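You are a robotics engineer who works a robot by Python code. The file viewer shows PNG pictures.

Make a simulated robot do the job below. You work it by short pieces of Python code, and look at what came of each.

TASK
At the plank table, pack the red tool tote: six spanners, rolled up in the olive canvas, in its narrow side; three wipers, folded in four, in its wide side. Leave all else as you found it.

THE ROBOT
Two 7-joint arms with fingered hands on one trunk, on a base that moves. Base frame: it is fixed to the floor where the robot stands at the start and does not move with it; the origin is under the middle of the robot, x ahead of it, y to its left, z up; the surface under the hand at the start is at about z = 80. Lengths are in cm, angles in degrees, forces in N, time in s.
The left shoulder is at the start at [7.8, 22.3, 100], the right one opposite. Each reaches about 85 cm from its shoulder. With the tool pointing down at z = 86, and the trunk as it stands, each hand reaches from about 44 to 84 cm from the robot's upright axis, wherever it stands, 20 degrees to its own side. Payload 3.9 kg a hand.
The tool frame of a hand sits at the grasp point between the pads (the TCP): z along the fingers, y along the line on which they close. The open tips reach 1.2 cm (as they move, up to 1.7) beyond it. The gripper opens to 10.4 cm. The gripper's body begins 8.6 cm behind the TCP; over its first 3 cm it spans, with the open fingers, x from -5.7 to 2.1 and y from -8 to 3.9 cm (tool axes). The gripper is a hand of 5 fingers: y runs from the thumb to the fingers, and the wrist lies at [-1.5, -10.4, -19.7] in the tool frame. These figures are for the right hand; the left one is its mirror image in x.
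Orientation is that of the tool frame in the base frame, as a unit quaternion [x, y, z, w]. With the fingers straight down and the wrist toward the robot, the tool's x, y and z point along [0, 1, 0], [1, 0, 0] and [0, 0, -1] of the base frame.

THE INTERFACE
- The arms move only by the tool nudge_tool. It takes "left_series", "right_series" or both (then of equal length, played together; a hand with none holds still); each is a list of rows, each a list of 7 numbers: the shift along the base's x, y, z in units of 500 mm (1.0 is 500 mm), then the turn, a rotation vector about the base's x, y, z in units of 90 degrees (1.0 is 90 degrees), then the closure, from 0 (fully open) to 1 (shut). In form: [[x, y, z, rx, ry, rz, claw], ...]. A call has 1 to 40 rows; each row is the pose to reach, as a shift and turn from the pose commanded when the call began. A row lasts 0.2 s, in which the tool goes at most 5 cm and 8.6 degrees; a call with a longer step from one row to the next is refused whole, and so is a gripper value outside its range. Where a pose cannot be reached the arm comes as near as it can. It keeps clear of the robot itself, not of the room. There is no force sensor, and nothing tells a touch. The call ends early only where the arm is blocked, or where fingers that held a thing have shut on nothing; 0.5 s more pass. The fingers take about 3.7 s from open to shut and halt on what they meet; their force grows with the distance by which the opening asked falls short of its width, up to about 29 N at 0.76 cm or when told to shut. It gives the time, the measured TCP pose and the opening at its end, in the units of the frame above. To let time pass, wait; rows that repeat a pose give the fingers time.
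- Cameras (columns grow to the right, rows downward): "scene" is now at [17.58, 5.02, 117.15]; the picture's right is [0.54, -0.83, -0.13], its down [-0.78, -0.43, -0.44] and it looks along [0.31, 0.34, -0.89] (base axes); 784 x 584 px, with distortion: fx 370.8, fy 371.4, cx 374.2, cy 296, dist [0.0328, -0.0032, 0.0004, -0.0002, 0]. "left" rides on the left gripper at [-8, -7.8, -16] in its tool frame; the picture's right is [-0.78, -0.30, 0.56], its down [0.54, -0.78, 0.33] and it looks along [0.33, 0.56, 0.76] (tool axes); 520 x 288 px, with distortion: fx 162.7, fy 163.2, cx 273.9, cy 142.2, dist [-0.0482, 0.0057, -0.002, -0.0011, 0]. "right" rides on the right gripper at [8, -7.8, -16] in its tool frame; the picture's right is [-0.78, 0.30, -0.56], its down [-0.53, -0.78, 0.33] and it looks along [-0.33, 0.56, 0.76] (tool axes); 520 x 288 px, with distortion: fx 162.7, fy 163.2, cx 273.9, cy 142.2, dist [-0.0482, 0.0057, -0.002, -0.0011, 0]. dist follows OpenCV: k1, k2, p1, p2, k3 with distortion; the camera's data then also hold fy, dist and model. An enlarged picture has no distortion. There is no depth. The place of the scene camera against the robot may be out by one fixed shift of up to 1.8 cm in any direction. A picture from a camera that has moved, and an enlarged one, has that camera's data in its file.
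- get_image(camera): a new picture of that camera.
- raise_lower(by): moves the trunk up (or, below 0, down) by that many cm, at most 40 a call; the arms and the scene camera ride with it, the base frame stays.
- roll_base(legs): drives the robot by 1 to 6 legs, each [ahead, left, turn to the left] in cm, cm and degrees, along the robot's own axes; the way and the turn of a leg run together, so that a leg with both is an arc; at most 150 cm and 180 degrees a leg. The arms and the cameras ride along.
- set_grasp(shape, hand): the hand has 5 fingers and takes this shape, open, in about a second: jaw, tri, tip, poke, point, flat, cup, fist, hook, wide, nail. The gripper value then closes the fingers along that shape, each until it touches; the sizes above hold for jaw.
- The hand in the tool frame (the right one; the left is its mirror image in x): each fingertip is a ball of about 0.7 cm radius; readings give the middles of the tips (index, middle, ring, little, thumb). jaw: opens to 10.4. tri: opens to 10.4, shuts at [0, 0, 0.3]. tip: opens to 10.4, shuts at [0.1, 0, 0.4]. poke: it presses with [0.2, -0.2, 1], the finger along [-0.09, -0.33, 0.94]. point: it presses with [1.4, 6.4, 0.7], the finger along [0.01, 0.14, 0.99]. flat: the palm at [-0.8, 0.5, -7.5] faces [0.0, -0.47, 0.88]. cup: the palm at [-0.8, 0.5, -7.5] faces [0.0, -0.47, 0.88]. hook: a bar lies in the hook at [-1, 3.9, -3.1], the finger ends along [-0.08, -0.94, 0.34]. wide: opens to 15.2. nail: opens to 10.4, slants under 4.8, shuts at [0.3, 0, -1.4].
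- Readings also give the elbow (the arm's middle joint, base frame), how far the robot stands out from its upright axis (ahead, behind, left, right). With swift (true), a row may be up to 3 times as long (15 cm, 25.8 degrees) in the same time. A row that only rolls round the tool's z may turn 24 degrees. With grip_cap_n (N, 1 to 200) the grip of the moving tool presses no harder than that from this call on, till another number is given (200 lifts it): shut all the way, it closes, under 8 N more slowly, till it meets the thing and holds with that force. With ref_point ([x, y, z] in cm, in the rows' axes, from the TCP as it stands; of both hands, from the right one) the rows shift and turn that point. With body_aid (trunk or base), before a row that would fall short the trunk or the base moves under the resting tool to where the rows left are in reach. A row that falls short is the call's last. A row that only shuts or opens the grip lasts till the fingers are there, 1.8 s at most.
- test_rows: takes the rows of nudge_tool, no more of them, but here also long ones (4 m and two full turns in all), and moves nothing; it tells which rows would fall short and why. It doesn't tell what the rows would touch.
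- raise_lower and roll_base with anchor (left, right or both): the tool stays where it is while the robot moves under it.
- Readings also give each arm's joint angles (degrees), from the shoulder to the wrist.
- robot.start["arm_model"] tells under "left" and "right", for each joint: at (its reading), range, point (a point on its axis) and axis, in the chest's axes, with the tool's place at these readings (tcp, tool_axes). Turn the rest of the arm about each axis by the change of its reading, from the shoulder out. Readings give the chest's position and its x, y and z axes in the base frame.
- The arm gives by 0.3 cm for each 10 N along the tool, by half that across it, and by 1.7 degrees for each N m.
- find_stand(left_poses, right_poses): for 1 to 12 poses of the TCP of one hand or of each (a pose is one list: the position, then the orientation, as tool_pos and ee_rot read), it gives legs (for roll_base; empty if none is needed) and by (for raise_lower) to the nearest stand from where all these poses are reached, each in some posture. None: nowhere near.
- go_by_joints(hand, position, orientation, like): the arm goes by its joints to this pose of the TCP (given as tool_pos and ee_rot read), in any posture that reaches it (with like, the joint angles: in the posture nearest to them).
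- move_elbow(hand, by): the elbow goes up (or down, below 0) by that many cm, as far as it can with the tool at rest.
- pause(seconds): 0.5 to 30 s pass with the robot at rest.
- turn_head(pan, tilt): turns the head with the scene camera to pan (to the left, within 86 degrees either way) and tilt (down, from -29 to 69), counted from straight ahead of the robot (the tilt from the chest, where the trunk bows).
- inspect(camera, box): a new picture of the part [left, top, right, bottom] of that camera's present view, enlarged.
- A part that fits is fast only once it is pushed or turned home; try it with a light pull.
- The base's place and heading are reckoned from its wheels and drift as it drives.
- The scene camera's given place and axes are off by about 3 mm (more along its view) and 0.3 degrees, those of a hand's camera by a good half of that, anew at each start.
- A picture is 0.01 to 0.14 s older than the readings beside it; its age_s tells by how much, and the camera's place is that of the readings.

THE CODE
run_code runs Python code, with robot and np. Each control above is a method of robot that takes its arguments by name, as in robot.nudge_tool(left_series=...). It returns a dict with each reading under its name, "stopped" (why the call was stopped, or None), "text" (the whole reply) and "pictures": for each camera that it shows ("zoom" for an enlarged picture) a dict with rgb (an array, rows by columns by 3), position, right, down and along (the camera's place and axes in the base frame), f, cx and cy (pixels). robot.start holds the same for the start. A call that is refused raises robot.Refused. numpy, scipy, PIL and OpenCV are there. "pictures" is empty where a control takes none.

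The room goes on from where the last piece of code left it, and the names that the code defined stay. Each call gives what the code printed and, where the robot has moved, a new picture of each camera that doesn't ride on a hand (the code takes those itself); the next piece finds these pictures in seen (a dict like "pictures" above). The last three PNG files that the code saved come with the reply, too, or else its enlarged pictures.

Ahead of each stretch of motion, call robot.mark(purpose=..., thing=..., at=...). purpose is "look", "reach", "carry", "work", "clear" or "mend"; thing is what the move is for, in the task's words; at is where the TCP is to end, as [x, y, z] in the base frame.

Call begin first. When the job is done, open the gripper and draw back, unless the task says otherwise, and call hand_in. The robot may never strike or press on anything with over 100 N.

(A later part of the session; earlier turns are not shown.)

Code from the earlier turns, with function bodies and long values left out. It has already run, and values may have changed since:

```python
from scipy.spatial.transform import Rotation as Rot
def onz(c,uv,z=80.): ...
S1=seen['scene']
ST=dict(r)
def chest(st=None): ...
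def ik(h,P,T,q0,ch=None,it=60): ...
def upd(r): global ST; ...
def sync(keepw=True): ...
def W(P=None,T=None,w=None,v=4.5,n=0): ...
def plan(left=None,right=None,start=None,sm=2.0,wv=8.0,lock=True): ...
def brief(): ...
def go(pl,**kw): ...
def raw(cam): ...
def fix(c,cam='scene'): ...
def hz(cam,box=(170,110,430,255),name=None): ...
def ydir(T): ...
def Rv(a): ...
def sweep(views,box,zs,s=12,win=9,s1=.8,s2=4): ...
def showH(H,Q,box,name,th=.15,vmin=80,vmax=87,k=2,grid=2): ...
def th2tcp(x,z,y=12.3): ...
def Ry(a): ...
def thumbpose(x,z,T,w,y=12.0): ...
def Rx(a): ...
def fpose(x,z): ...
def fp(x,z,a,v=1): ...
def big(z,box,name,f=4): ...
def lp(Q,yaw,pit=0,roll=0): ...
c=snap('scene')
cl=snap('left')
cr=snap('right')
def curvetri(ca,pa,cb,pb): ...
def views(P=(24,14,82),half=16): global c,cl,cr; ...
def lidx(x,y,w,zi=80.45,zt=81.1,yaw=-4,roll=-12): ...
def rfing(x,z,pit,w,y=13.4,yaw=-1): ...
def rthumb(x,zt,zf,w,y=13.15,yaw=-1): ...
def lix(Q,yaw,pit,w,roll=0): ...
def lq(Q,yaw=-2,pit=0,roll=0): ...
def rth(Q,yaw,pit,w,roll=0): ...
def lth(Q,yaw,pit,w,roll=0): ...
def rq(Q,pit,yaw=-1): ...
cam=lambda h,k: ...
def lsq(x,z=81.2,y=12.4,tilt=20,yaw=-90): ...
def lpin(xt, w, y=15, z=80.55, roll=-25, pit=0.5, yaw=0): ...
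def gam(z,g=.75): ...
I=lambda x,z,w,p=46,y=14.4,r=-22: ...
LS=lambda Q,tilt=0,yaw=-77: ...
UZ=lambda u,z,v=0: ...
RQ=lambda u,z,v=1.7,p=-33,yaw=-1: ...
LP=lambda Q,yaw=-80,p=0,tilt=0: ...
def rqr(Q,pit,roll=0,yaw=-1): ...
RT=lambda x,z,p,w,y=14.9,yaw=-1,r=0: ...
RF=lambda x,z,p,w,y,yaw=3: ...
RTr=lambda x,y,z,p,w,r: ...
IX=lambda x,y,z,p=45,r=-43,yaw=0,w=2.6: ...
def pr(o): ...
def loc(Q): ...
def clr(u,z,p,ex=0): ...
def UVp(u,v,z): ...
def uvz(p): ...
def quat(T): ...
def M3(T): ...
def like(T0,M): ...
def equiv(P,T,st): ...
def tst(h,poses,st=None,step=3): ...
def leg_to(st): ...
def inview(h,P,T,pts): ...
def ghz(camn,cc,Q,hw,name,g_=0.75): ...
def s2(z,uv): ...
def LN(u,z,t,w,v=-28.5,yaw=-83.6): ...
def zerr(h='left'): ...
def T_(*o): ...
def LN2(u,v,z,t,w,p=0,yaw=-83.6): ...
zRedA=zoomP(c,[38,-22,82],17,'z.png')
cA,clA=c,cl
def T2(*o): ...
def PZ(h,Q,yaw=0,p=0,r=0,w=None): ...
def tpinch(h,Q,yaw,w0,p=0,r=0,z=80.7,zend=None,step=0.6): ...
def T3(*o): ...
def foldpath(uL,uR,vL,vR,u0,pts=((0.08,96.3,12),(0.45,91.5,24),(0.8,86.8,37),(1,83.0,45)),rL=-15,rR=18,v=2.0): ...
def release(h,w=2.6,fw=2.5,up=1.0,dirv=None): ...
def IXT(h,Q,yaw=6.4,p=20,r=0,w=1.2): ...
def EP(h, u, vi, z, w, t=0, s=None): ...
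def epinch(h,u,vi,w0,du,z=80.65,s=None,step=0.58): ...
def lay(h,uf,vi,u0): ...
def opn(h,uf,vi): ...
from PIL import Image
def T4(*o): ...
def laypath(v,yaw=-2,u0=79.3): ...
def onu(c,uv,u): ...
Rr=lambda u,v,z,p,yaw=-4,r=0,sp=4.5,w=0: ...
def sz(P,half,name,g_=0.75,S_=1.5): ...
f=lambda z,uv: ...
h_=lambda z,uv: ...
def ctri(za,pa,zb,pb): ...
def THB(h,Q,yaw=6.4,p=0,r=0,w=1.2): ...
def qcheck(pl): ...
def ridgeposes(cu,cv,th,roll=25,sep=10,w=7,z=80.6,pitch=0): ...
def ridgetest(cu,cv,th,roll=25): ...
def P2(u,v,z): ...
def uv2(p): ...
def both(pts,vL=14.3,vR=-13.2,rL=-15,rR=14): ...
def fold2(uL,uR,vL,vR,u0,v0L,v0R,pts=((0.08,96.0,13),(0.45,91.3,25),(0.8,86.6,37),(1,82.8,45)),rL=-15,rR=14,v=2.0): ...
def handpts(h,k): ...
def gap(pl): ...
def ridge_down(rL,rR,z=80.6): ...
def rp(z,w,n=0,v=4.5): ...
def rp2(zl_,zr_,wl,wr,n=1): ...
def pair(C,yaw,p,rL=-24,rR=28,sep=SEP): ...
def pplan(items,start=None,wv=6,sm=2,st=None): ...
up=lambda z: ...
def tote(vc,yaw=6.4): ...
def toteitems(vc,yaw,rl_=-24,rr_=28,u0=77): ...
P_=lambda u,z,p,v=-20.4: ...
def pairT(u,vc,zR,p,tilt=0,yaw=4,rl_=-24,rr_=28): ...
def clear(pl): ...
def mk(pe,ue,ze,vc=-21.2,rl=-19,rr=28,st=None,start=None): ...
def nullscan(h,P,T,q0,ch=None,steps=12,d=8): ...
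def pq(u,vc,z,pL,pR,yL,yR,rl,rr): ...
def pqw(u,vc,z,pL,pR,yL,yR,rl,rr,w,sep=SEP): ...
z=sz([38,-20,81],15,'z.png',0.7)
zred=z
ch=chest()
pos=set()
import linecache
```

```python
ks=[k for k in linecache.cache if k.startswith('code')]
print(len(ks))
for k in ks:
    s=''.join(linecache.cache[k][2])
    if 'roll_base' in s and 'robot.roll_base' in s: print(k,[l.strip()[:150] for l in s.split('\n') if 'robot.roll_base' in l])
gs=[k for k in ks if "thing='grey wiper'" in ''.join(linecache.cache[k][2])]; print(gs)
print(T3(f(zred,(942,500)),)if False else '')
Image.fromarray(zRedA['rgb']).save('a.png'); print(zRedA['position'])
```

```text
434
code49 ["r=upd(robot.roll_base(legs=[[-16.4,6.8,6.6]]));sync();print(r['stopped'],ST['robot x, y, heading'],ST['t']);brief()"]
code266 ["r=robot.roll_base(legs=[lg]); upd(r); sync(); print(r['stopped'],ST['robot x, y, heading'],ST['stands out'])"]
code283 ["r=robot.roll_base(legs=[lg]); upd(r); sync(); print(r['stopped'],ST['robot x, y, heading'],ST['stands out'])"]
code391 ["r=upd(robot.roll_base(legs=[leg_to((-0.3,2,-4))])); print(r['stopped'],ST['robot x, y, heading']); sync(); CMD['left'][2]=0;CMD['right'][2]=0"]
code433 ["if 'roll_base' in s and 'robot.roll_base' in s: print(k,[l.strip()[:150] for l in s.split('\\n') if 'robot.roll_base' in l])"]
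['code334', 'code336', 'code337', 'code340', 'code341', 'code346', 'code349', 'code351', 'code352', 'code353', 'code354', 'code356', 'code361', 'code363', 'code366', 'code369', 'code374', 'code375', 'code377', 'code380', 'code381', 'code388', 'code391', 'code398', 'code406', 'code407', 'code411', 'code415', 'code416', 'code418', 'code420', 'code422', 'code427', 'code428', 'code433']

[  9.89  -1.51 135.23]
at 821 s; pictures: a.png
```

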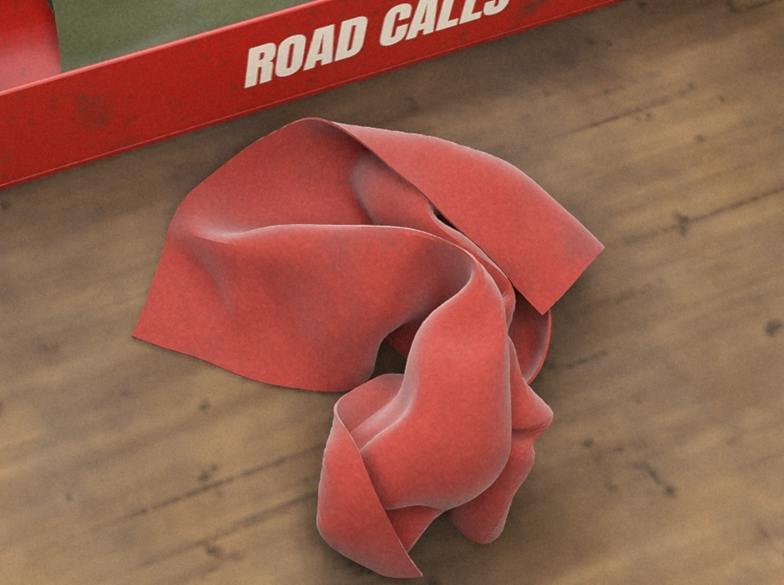

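```python
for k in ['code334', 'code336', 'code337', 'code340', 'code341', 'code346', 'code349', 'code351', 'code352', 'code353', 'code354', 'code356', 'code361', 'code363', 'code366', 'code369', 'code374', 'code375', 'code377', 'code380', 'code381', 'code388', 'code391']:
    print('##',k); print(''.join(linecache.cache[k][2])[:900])
for nm,a,b in[('R1',(203,390),(133,337)),('R2',(942,500),(543,315)),('F',(1078,408),(605,247))]:
    print(nm,T2(f(zred,a),(zRedA,b)))
```

```text
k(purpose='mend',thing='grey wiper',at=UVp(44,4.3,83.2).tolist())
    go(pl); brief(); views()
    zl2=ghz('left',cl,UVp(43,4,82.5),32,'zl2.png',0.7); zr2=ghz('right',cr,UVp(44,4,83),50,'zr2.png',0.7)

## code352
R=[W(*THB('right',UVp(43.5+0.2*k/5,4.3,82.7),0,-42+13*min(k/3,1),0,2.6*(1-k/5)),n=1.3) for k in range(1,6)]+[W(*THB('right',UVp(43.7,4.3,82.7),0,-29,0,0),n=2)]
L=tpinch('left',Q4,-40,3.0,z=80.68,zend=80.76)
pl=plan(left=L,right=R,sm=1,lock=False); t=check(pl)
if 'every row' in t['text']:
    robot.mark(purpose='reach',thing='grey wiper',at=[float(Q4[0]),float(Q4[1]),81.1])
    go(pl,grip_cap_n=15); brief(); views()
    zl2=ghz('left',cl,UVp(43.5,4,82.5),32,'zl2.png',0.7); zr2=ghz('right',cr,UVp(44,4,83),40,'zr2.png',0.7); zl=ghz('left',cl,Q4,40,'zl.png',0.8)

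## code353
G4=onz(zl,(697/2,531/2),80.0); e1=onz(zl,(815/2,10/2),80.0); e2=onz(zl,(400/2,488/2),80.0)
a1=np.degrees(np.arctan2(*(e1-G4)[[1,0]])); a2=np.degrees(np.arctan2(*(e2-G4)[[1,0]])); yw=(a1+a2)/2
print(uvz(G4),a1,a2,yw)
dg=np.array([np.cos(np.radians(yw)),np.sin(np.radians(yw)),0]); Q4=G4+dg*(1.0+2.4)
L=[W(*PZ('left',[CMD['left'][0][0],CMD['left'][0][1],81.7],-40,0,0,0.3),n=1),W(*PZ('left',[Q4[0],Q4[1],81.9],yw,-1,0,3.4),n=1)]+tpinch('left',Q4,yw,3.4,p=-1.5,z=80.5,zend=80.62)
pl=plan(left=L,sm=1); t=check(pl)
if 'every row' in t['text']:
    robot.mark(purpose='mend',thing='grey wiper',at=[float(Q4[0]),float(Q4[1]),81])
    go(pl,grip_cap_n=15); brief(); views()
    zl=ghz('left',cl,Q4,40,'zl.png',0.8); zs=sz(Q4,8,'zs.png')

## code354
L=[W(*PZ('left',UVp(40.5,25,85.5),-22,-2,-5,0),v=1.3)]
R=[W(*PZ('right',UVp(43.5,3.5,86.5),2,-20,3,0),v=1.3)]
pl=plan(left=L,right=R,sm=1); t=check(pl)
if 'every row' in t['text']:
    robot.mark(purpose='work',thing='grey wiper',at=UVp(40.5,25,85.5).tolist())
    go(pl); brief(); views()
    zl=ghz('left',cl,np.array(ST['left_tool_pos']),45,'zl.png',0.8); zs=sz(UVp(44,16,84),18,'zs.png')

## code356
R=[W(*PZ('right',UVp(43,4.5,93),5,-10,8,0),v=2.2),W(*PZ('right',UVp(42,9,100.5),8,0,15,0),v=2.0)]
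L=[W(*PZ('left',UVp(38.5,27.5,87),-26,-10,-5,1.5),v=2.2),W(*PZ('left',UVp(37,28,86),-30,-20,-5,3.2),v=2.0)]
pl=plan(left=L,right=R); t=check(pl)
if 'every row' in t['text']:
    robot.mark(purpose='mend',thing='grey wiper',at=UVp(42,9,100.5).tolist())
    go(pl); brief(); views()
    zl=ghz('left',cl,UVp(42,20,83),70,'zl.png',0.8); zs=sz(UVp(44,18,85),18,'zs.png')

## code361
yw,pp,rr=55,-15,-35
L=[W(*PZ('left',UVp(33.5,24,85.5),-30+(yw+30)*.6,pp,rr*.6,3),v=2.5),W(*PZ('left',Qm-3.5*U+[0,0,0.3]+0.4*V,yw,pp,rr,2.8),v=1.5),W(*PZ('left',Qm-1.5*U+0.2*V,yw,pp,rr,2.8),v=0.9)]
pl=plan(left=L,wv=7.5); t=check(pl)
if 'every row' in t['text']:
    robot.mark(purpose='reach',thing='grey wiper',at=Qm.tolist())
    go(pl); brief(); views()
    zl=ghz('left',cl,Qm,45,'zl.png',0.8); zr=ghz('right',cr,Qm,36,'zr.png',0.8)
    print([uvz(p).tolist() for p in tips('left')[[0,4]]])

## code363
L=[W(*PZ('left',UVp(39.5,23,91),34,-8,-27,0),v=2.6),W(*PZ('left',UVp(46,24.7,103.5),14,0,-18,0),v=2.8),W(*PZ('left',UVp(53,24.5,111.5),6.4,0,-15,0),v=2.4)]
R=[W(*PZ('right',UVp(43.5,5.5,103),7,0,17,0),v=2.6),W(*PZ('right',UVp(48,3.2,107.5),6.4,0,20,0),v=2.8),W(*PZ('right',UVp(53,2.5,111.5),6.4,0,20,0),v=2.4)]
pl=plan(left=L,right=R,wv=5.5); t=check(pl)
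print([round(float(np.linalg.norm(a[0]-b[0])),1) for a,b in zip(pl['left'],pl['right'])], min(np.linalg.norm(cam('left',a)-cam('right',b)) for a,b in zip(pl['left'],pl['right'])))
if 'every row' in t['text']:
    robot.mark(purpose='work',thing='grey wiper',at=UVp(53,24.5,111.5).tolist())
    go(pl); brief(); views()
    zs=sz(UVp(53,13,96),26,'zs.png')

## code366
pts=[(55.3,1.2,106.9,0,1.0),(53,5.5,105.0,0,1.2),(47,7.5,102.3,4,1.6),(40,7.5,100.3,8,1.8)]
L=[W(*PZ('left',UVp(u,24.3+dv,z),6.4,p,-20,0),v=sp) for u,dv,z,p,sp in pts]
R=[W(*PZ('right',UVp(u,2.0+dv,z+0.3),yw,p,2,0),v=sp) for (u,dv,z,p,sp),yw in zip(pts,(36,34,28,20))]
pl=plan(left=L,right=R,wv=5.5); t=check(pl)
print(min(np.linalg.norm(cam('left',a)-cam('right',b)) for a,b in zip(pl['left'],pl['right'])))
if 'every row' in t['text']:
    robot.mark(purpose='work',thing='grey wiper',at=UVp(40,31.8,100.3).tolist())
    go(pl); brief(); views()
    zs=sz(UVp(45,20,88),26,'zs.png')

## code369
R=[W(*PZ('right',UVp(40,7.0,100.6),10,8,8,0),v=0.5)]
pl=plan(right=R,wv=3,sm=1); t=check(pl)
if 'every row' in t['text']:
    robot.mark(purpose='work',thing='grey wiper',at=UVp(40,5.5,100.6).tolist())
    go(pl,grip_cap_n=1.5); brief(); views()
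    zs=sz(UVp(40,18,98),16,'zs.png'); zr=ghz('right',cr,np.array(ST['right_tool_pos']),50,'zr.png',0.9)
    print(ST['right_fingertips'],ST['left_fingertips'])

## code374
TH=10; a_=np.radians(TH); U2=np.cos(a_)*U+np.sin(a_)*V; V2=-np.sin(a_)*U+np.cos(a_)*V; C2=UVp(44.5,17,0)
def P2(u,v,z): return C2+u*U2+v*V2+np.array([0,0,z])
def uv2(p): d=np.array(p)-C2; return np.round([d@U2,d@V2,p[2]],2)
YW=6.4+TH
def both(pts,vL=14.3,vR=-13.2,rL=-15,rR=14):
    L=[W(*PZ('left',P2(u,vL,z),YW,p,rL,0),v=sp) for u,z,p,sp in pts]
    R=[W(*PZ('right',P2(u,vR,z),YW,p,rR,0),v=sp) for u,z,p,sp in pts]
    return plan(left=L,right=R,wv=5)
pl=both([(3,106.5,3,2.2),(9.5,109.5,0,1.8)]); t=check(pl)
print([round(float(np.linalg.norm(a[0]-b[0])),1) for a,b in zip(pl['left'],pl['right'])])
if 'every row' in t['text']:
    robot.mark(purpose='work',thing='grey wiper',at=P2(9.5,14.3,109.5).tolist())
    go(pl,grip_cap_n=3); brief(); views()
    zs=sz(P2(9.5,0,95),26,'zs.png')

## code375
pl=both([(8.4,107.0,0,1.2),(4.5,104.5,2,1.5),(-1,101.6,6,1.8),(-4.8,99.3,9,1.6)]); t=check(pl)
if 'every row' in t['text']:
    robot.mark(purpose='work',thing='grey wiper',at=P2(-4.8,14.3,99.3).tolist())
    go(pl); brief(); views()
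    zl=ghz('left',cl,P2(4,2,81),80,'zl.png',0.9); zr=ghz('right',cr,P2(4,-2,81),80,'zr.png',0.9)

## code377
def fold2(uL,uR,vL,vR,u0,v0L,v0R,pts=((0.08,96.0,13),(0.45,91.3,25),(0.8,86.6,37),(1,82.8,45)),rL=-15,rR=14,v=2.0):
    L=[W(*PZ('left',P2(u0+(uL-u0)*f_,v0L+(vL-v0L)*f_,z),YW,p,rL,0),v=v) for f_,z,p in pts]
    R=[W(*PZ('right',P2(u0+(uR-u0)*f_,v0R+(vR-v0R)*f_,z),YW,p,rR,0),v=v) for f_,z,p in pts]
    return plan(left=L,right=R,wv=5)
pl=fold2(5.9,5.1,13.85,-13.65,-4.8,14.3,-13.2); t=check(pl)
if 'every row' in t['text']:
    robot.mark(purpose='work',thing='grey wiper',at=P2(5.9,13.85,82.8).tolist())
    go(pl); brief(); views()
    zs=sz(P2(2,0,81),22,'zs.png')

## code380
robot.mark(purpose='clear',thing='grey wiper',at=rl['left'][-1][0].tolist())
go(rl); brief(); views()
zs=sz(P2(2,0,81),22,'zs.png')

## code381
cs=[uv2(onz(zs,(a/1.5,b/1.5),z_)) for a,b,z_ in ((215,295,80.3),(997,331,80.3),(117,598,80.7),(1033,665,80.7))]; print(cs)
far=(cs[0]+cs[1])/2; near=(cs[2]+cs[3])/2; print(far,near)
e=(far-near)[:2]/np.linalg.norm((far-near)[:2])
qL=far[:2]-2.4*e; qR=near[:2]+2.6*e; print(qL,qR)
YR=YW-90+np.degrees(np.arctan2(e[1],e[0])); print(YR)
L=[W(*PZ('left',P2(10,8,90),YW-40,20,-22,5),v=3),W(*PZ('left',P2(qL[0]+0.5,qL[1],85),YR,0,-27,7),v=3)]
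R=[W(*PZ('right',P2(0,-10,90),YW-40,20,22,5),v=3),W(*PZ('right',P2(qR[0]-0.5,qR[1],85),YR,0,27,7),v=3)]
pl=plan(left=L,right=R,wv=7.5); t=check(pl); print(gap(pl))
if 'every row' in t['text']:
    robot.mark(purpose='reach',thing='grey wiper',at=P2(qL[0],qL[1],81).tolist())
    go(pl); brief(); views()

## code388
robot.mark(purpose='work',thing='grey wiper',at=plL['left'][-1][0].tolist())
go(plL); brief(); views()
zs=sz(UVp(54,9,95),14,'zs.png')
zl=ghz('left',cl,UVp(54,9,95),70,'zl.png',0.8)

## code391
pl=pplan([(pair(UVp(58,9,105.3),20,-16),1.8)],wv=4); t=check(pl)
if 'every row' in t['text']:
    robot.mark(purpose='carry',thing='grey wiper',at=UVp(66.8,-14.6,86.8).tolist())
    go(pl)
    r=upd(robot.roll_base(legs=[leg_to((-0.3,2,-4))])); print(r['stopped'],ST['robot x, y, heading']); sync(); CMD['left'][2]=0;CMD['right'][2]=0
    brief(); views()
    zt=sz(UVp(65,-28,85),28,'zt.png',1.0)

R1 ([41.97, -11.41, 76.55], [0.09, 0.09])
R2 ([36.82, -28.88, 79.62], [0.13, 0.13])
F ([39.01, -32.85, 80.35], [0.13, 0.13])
at 821 s; pictures: none, as the robot has not moved
```

```python
R2=np.array([35.3,-26.7,83.0])
for st in((-14,3,-4.4),(-14,3,-10),(-17,3,-4.4)):
  for yw,pp in((10,-35),(25,-35)):
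    d=np.array([np.cos(np.radians(yw)),np.sin(np.radians(yw)),0])
    G=R2+np.array([2.2,-0.7,0.3])
    E=lambda k:(*equiv(k[0],k[1],st),k[2])
    R=[W(*E(PZ('right',[42,-25,97],yw/2,-30,15,3.2)),v=4),W(*E(PZ('right',G-6*d+up(5),yw,pp,0,3.2)),v=3),W(*E(PZ('right',G-3*d+up(0.5),yw,pp,0,3.2)),v=1.5),W(*E(PZ('right',G,yw,pp,0,3.2)),v=1),W(*E(PZ('right',[42,-22,100],5,-10,20,0)),v=3),W(*E(PZ('right',[44,-18,116],0,-10,25,0)),v=3)]
    pl=plan(right=R,wv=7); print(st,yw,pp,qcheck(pl))
```

```text
(-14, 3, -4.4) 10 -35 row 2: joint 3, 7 at its end (1 is at the shoulder) short by 2.0 cm and 2.0 degrees
(-14, 3, -4.4) 25 -35 row 3: joint 3, 7 at its end (1 is at the shoulder) short by 3.1 cm and 3.0 degrees
(-14, 3, -10) 10 -35 row 2: joint 3, 7 at its end (1 is at the shoulder) short by 2.0 cm and 2.0 degrees
(-14, 3, -10) 25 -35 row 4: joint 3, 7 at its end (1 is at the shoulder) short by 3.1 cm and 5.0 degrees
(-17, 3, -4.4) 10 -35 row 2: joint 3, 7 at its end (1 is at the shoulder) short by 2.0 cm and 2.0 degrees
(-17, 3, -4.4) 25 -35 row 3: joint 3, 7 at its end (1 is at the shoulder) short by 2.1 cm and 3.0 degrees
at 821 s; pictures: scene
```

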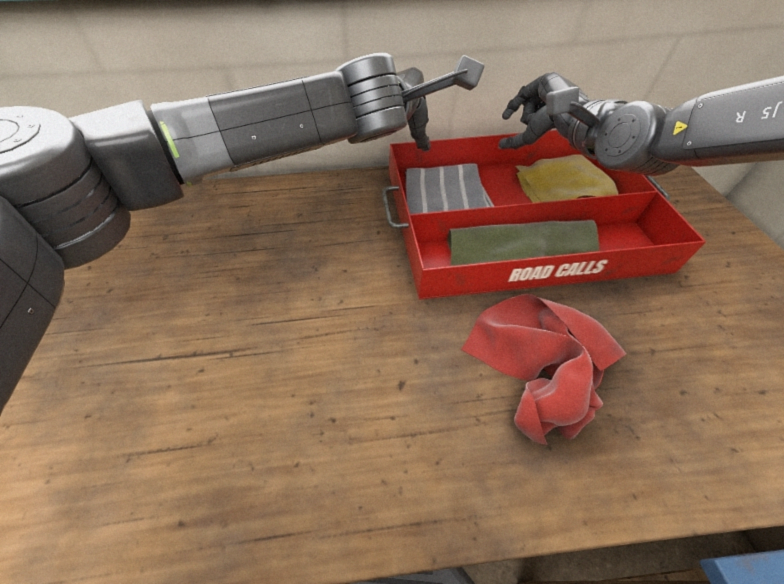

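```python
def chest_at(st,ch=None):
    cp,cR=ch or chest(); x0,y0,h0=ST['robot x, y, heading']; Rz=Rot.from_euler('z',st[2]-h0,degrees=True).as_matrix()
    return np.array([st[0],st[1],0])+Rz@(cp-np.array([x0,y0,0])),Rz@cR
for st in((-14,3,-4.4),(-17,3,-4.4),(-14,3,-12)):
  ch=chest_at(st)
  for yw,pp in((10,-35),(25,-35),(15,-25)):
    d=np.array([np.cos(np.radians(yw)),np.sin(np.radians(yw)),0]); G=R2+np.array([2.2,-0.7,0.3])
    P,T,_=PZ('right',G-4*d+up(2),yw,pp,0,3.2)
    q,e,pts=ik('right',P,T,[50,55,-60,115,-110,50,-120],ch,it=200)
    sc=nullscan('right',P,T,q,ch,steps=4,d=12)
    print(st,yw,pp,np.round(q),round(e,2)); 
    for a in sc[::3]: print('     ',a)
```

```text
(-14, 3, -4.4) 10 -35 [   4.   60.  -10.  128. -162.   35. -138.] 0.02
      ([4, 59, -10, 128, -162, 35, -138], np.float64(0.01), [-12.0, -48.0, 92.0])
      ([4, 59, -10, 128, -162, 35, -138], np.float64(0.01), [-12.0, -48.0, 92.0])
      ([2, 38, 4, 128, -147, 46, -170], np.float64(0.03), [-13.0, -40.0, 83.0])
(-14, 3, -4.4) 25 -35 [  28.   81.  -42.  118. -157.    7. -129.] 0.03
      ([31, 81, -45, 118, -162, 7, -124], np.float64(0.04), [-10.0, -52.0, 104.0])
      ([31, 81, -45, 118, -162, 7, -124], np.float64(0.05), [-10.0, -52.0, 104.0])
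      ([10, 74, -20, 118, -126, 12, -165], np.float64(0.01), [-11.0, -51.0, 100.0])
(-14, 3, -4.4) 15 -25 [  46.   79.  -55.  124. -152.   31. -127.] 0.01
      ([90, 80, -103, 125, -162, 28, -111], np.float64(0.0), [-6.0, -52.0, 108.0])
      ([57, 80, -67, 125, -154, 30, -122], np.float64(0.0), [-7.0, -52.0, 105.0])
      ([18, 68, -20, 125, -141, 39, -147], np.float64(0.02), [-9.0, -50.0, 97.0])
(-17, 3, -4.4) 10 -35 [  15.   60.  -20.  123. -162.   35. -136.] 0.05
      ([15, 60, -20, 123, -162, 35, -136], np.float64(0.02), [-12.0, -48.0, 93.0])
      ([15, 60, -20, 123, -162, 35, -136], np.float64(0.02), [-12.0, -48.0, 93.0])
      ([9, 38, -1, 123, -147, 46, -170], np.float64(0.01), [-13.0, -40.0, 83.0])
(-17, 3, -4.4) 25 -35 [  42.   77.  -54.  113. -140.    8. -146.] 0.04
      ([55, 78, -68, 113, -162, 6, -122], np.float64(0.04), [-10.0, -52.0, 104.0])
      ([49, 78, -61, 113, -151, 7, -134], np.float64(0.03), [-10.0, -52.0, 103.0])
      ([25, 72, -32, 113, -121, 14, -170], np.float64(0.04), [-11.0, -51.0, 99.0])
(-17, 3, -4.4) 15 -25 [  50.   74.  -56.  119. -146.   32. -134.] 0.02
      ([91, 76, -104, 119, -159, 27, -112], np.float64(0.0), [-7.0, -52.0, 108.0])
      ([60, 75, -68, 119, -149, 30, -128], np.float64(0.0), [-8.0, -52.0, 103.0])
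      ([24, 61, -21, 119, -137, 43, -156], np.float64(0.02), [-10.0, -49.0, 94.0])
(-14, 3, -12) 10 -35 [  27.   58.  -34.  123. -162.   35. -136.] 0.03
      ([28, 58, -34, 123, -162, 35, -136], np.float64(0.04), [-12.0, -48.0, 92.0])
      ([28, 58, -34, 123, -162, 35, -136], np.float64(0.04), [-12.0, -48.0, 92.0])
      ([15, 37, -10, 123, -148, 46, -170], np.float64(0.02), [-13.0, -40.0, 83.0])
(-14, 3, -12) 25 -35 [  51.   70.  -61.  113. -129.   11. -159.] 0.02
      ([71, 72, -85, 113, -162, 7, -122], np.float64(0.03), [-10.0, -52.0, 104.0])
      ([60, 71, -71, 113, -139, 9, -147], np.float64(0.02), [-10.0, -52.0, 102.0])
      ([42, 67, -50, 113, -121, 14, -170], np.float64(0.04), [-11.0, -51.0, 98.0])
(-14, 3, -12) 15 -25 [  53.   65.  -58.  119. -143.   35. -140.] 0.0
      ([93, 68, -106, 119, -159, 27, -112], np.float64(0.01), [-7.0, -52.0, 108.0])
      ([63, 67, -70, 119, -146, 33, -134], np.float64(0.0), [-8.0, -52.0, 102.0])
      ([29, 50, -23, 119, -136, 50, -165], np.float64(0.02), [-10.0, -46.0, 90.0])
at 821 s; pictures: none, as the robot has not moved
```

```python
ims=[(k,v_) for k,v_ in list(globals().items()) if isinstance(v_,dict) and 'rgb' in v_ and v_['rgb'].shape[1]>700 and 'dist' in v_ and v_.get('f',0)<400]
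for k,v_ in ims: print(k,np.round(v_['position']),np.round(v_['along'],2))
Image.fromarray(np.hstack([cA['rgb'],S1['rgb']])).save('a.png')
```

```text
S0 [ 18.   5. 117.] [ 0.31  0.34 -0.89]
S1 [ 19.  -3. 118.] [ 0.47 -0.27 -0.84]
c [ 14.   1. 127.] [ 0.61  0.01 -0.8 ]
s0 [ 18.   5. 116.] [ 0.31  0.34 -0.88]
cA [ 10.  -2. 135.] [ 0.64 -0.16 -0.75]
at 821 s; pictures: a.png
```

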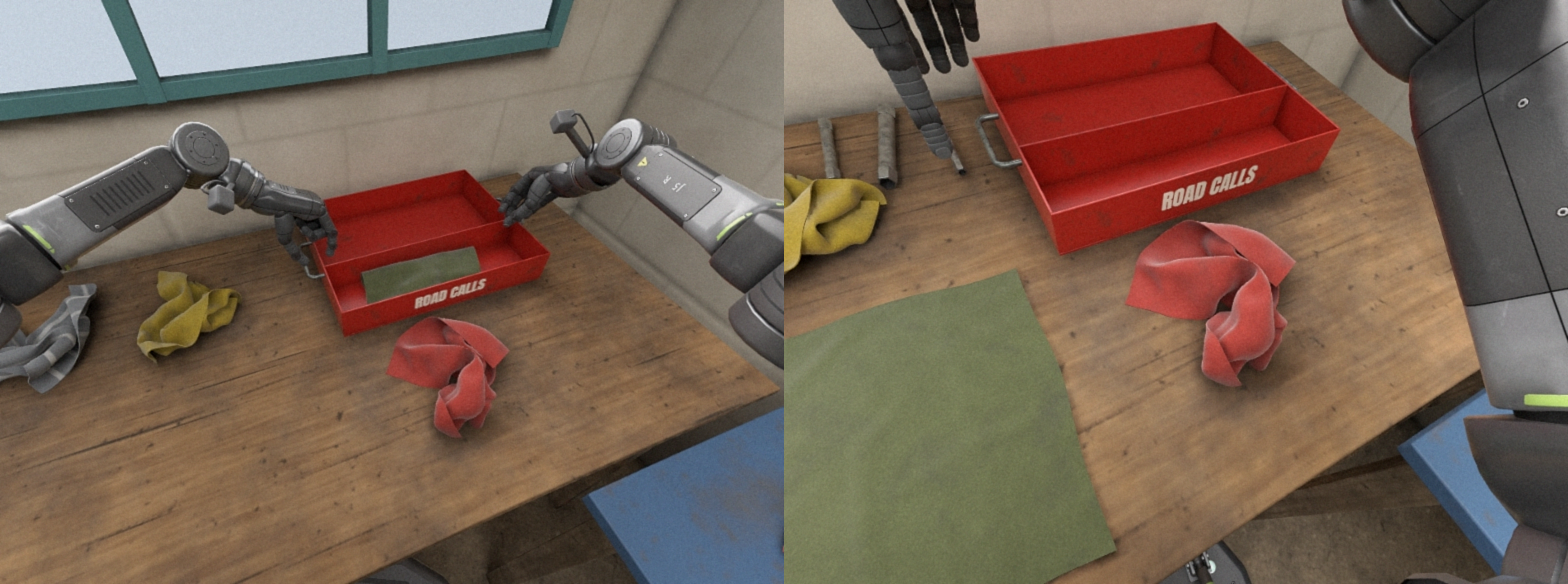

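```python
robot.mark(purpose='reach',thing='red wiper',at=[37.5,-27.4,83.3])
r=upd(robot.roll_base(legs=[leg_to((-15,3.2,-5))])); print(r['stopped'],ST['robot x, y, heading']); sync()
r=upd(robot.turn_head(pan=-28,tilt=44)); views(); brief()
z=sz([38,-22,82],14,'z.png',0.7); zred2=z
Image.fromarray(c['rgb']).save('s.png')
```

```text
None [-14.96, 3.17, -5.0]
left [56.74, -6.32, 95.19] ypr [  0.55 -21.99 -22.03] w 3.42 q [96.2, 14.2, -91.7, 71.2, 36.1, -48.2, 88.7] elb [24.1, 28.2, 108.9] err [-0.04  0.    0.04]
right [57.27, -19.51, 95.12] ypr [-10.96 -30.25  32.02] w 3.17 q [121.6, 27.1, -147.5, 78.3, -31.8, -19.7, -169.0] elb [13.8, -35.9, 120.2] err [-0.03  0.02  0.05]
at 824 s; pictures: scene, h.png, z.png, s.png
```

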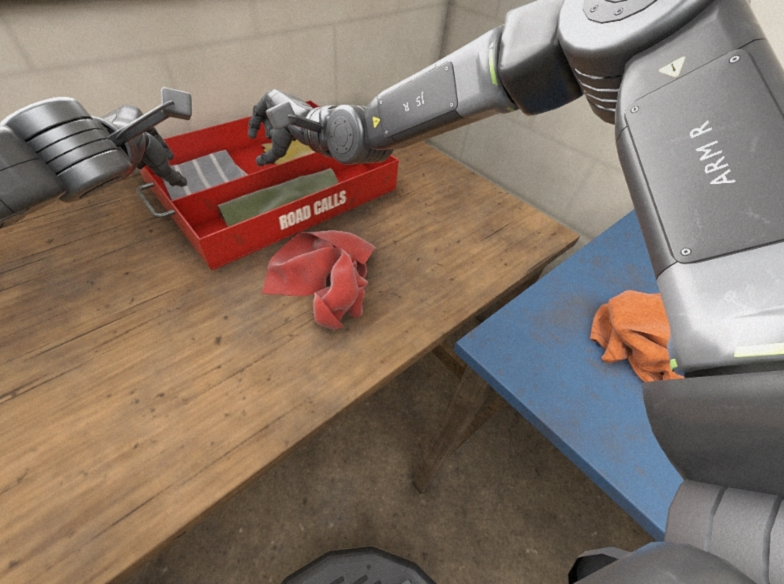

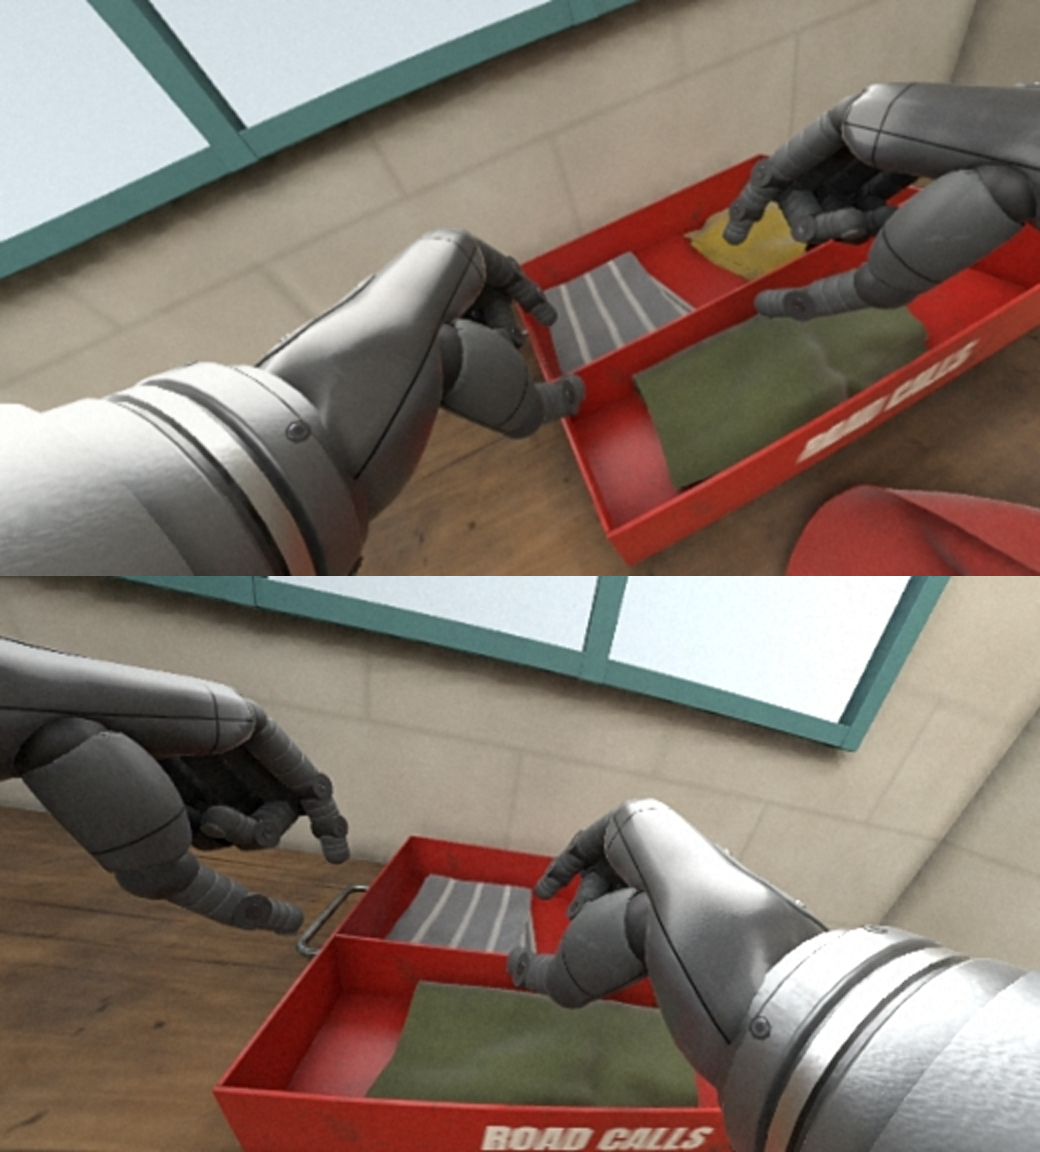

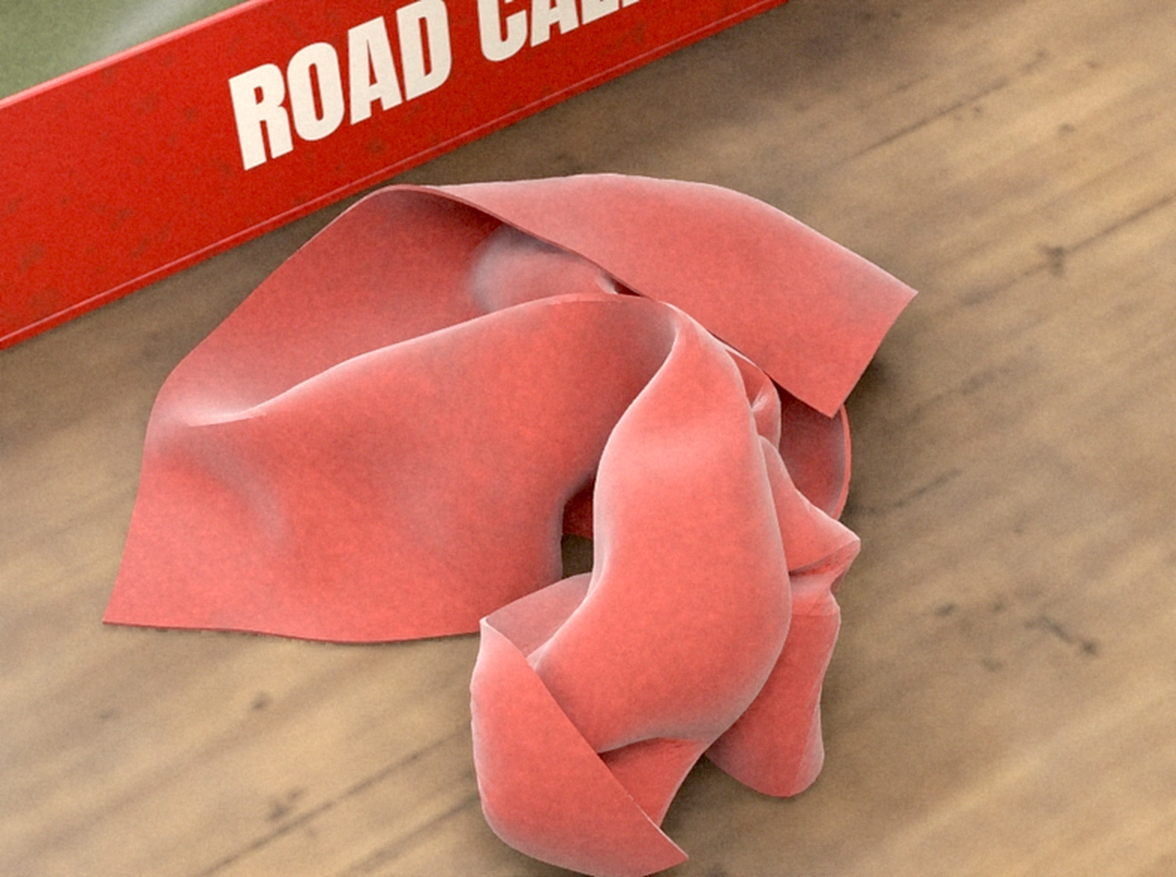

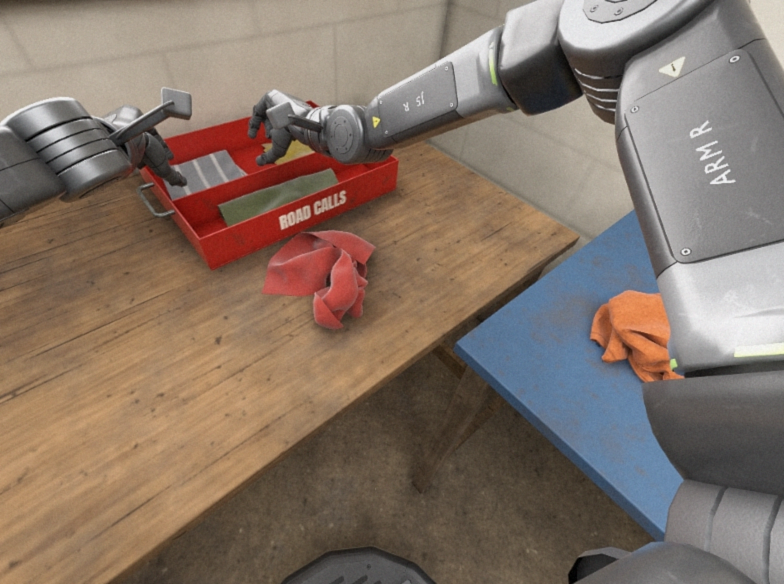

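```python
for nm,a,b in[('R1',(203,390),(104,622)),('R2',(942,500),(832,416)),('F',(1078,408),(917,292)),('bump',(953,682),(860,541)),('k',(551,572),(481,621))]:
    print(nm,T2(f(zred,a),f(zred2,b)))
print(onz(zred2,np.array((104,622))/1.5,80),onz(zred2,np.array((688,858))/1.5,80))
```

```text
R1 ([39.95, -10.43, 80.36], [0.0, 0.0])
R2 ([35.71, -27.26, 82.26], [0.03, 0.03])
F ([37.78, -30.98, 82.94], [0.01, 0.01])
bump ([30.46, -24.65, 84.26], [0.05, 0.05])
k ([33.57, -17.0, 83.06], [0.06, 0.06])
[ 40.27 -10.49  80.  ] [ 27.68 -18.72  80.  ]
at 824 s; pictures: none, as the robot has not moved
```

```python
dv=lambda yw:np.array([np.cos(np.radians(yw)),np.sin(np.radians(yw)),0])
TH0=np.array([37.9,-28.4,81.2]); yw=24
P,T,_=THB('right',TH0-6.5*dv(yw)+up(4.5),yw,-28,0,3.2)
q,e,pts=ik('right',P,T,[55,78,-65,120,-145,25,-130],it=200); print(np.round(q),e,pts[3])
L=[W(*PZ('left',[48,4,98],0,-15,-30,3.0),v=3.5),W(*PZ('left',[41,10,97],0,-10,-40,3.0),v=3.5)]
pl=plan(left=L,wv=7); r=qcheck(pl); print(r)
if r=='OK' and e<0.2:
    robot.mark(purpose='reach',thing='red wiper',at=[float(x) for x in P])
    go(pl)
    r=upd(robot.go_by_joints(hand='right',position=[float(x) for x in P],orientation=[float(x) for x in Rot.from_matrix(T).as_quat()],like=[float(x) for x in q]))
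    print(r['stopped']); sync(); brief(); views()
    zr=ghz('right',cr,TH0+up(1),55,'zr.png',0.8)
```

```text
[  63.   81.  -72.  116. -124.   15. -155.] 0.03123222297734041 [ -9.12 -52.37 105.83]
OK
t 826.8 rows 9 wall 4
None
left [40.93, 10.08, 97.3] ypr [  0.17 -10.13 -40.2 ] w 2.98 q [94.2, 58.5, -86.6, 116.5, 52.4, -40.4, 90.8] elb [12.5, 50.0, 108.5] err [0. 0. 0.]
right [33.76, -30.24, 87.07] ypr [ 24.02 -27.88  -0.25] w 3.23 q [62.8, 81.3, -71.3, 116.0, -122.9, 15.1, -156.5] elb [-9.3, -52.1, 105.9] err [0. 0. 0.]
at 830 s; pictures: scene, h.png, zr.png
```

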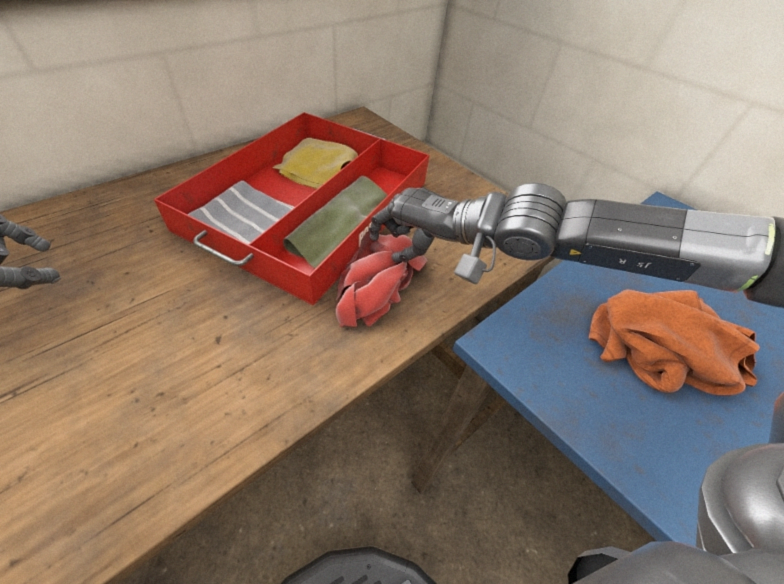

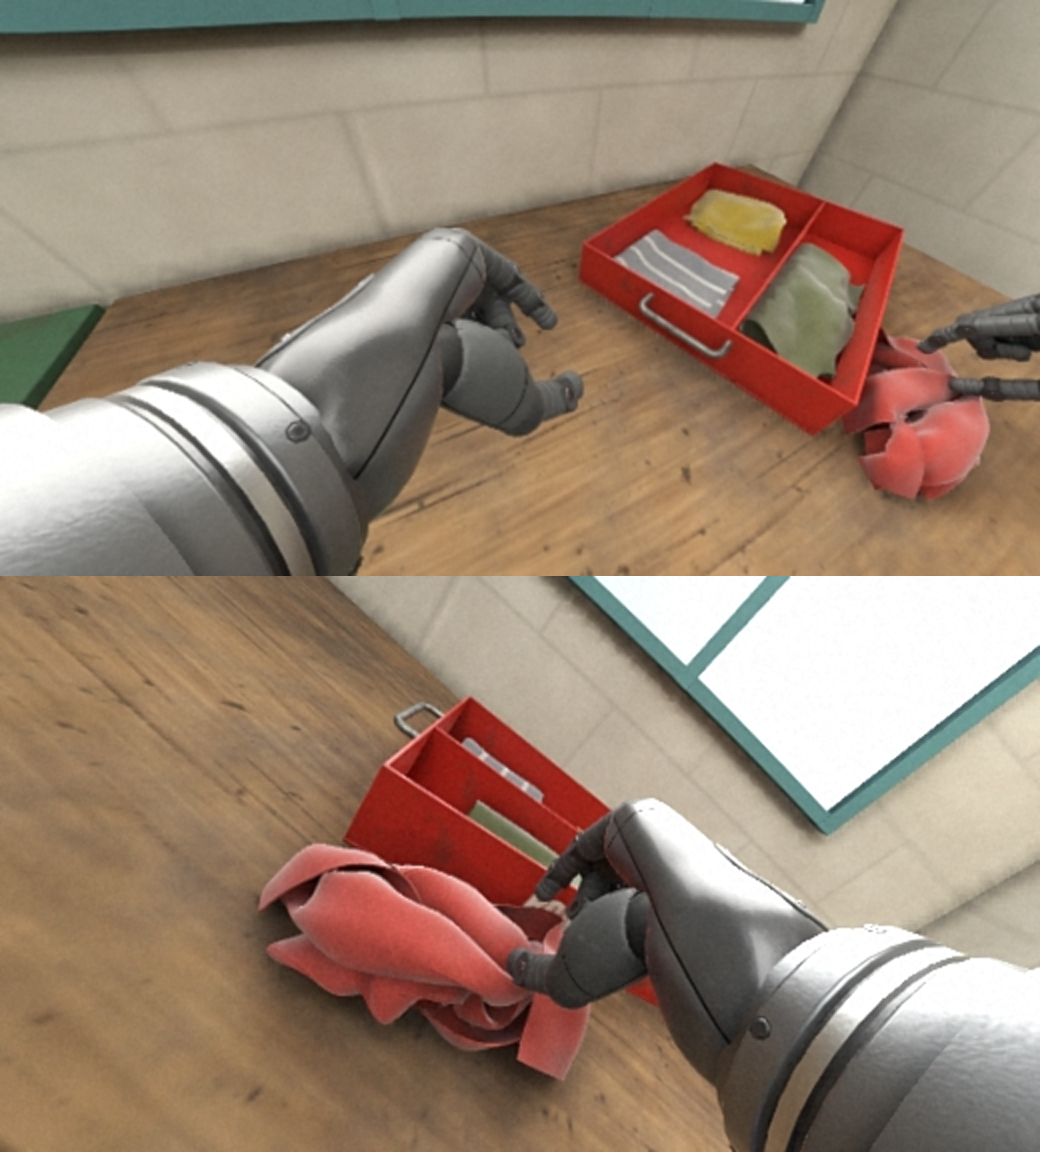

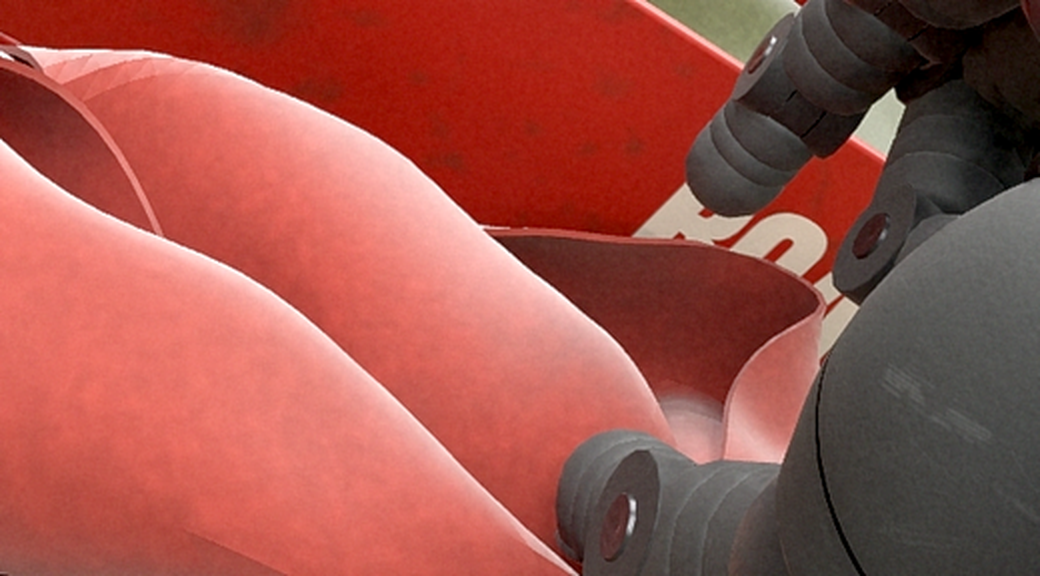

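```python
print(r['text'][:600])
zt=sz([55,-17,83],24,'zt.png',0.8)
zro=sz([46,-19,83],14,'zro.png',0.7)
zl=ghz('left',cl,np.array([46,-17,83]),70,'zl.png',0.7)
```

```text
t: 829.7
left_tool_pos: [40.93, 10.08, 97.3]
left_ee_rot: [0.682, 0.641, -0.183, 0.301]
left_grip_width: 2.98
left_shape: tip
left_fingertips: [[0.0, 2.28, 0.44], [0.95, -0.47, -4.67], [2.48, -0.78, -5.49], [3.57, -0.78, -6.22], [0.04, -2.31, 0.26]]
left_joint angles: [94.2, 58.5, -86.6, 116.5, 52.4, -40.4, 90.8]
left_elbow: [12.5, 50.0, 108.5]
right_tool_pos: [33.76, -30.24, 87.07]
right_ee_rot: [0.529, 0.814, 0.201, 0.133]
right_grip_width: 3.23
right_shape: tip
right_fingertips: [[-0.02, 2.27, 0.44], [-0.85, -0.43, -4.66], [-2.48, -0.65, -5.6], [-3.62, -0.76, -6.14], [-0.02, -2.5, 0.31]]
ri
at 830 s; pictures: zt.png, zro.png, zl.png
```

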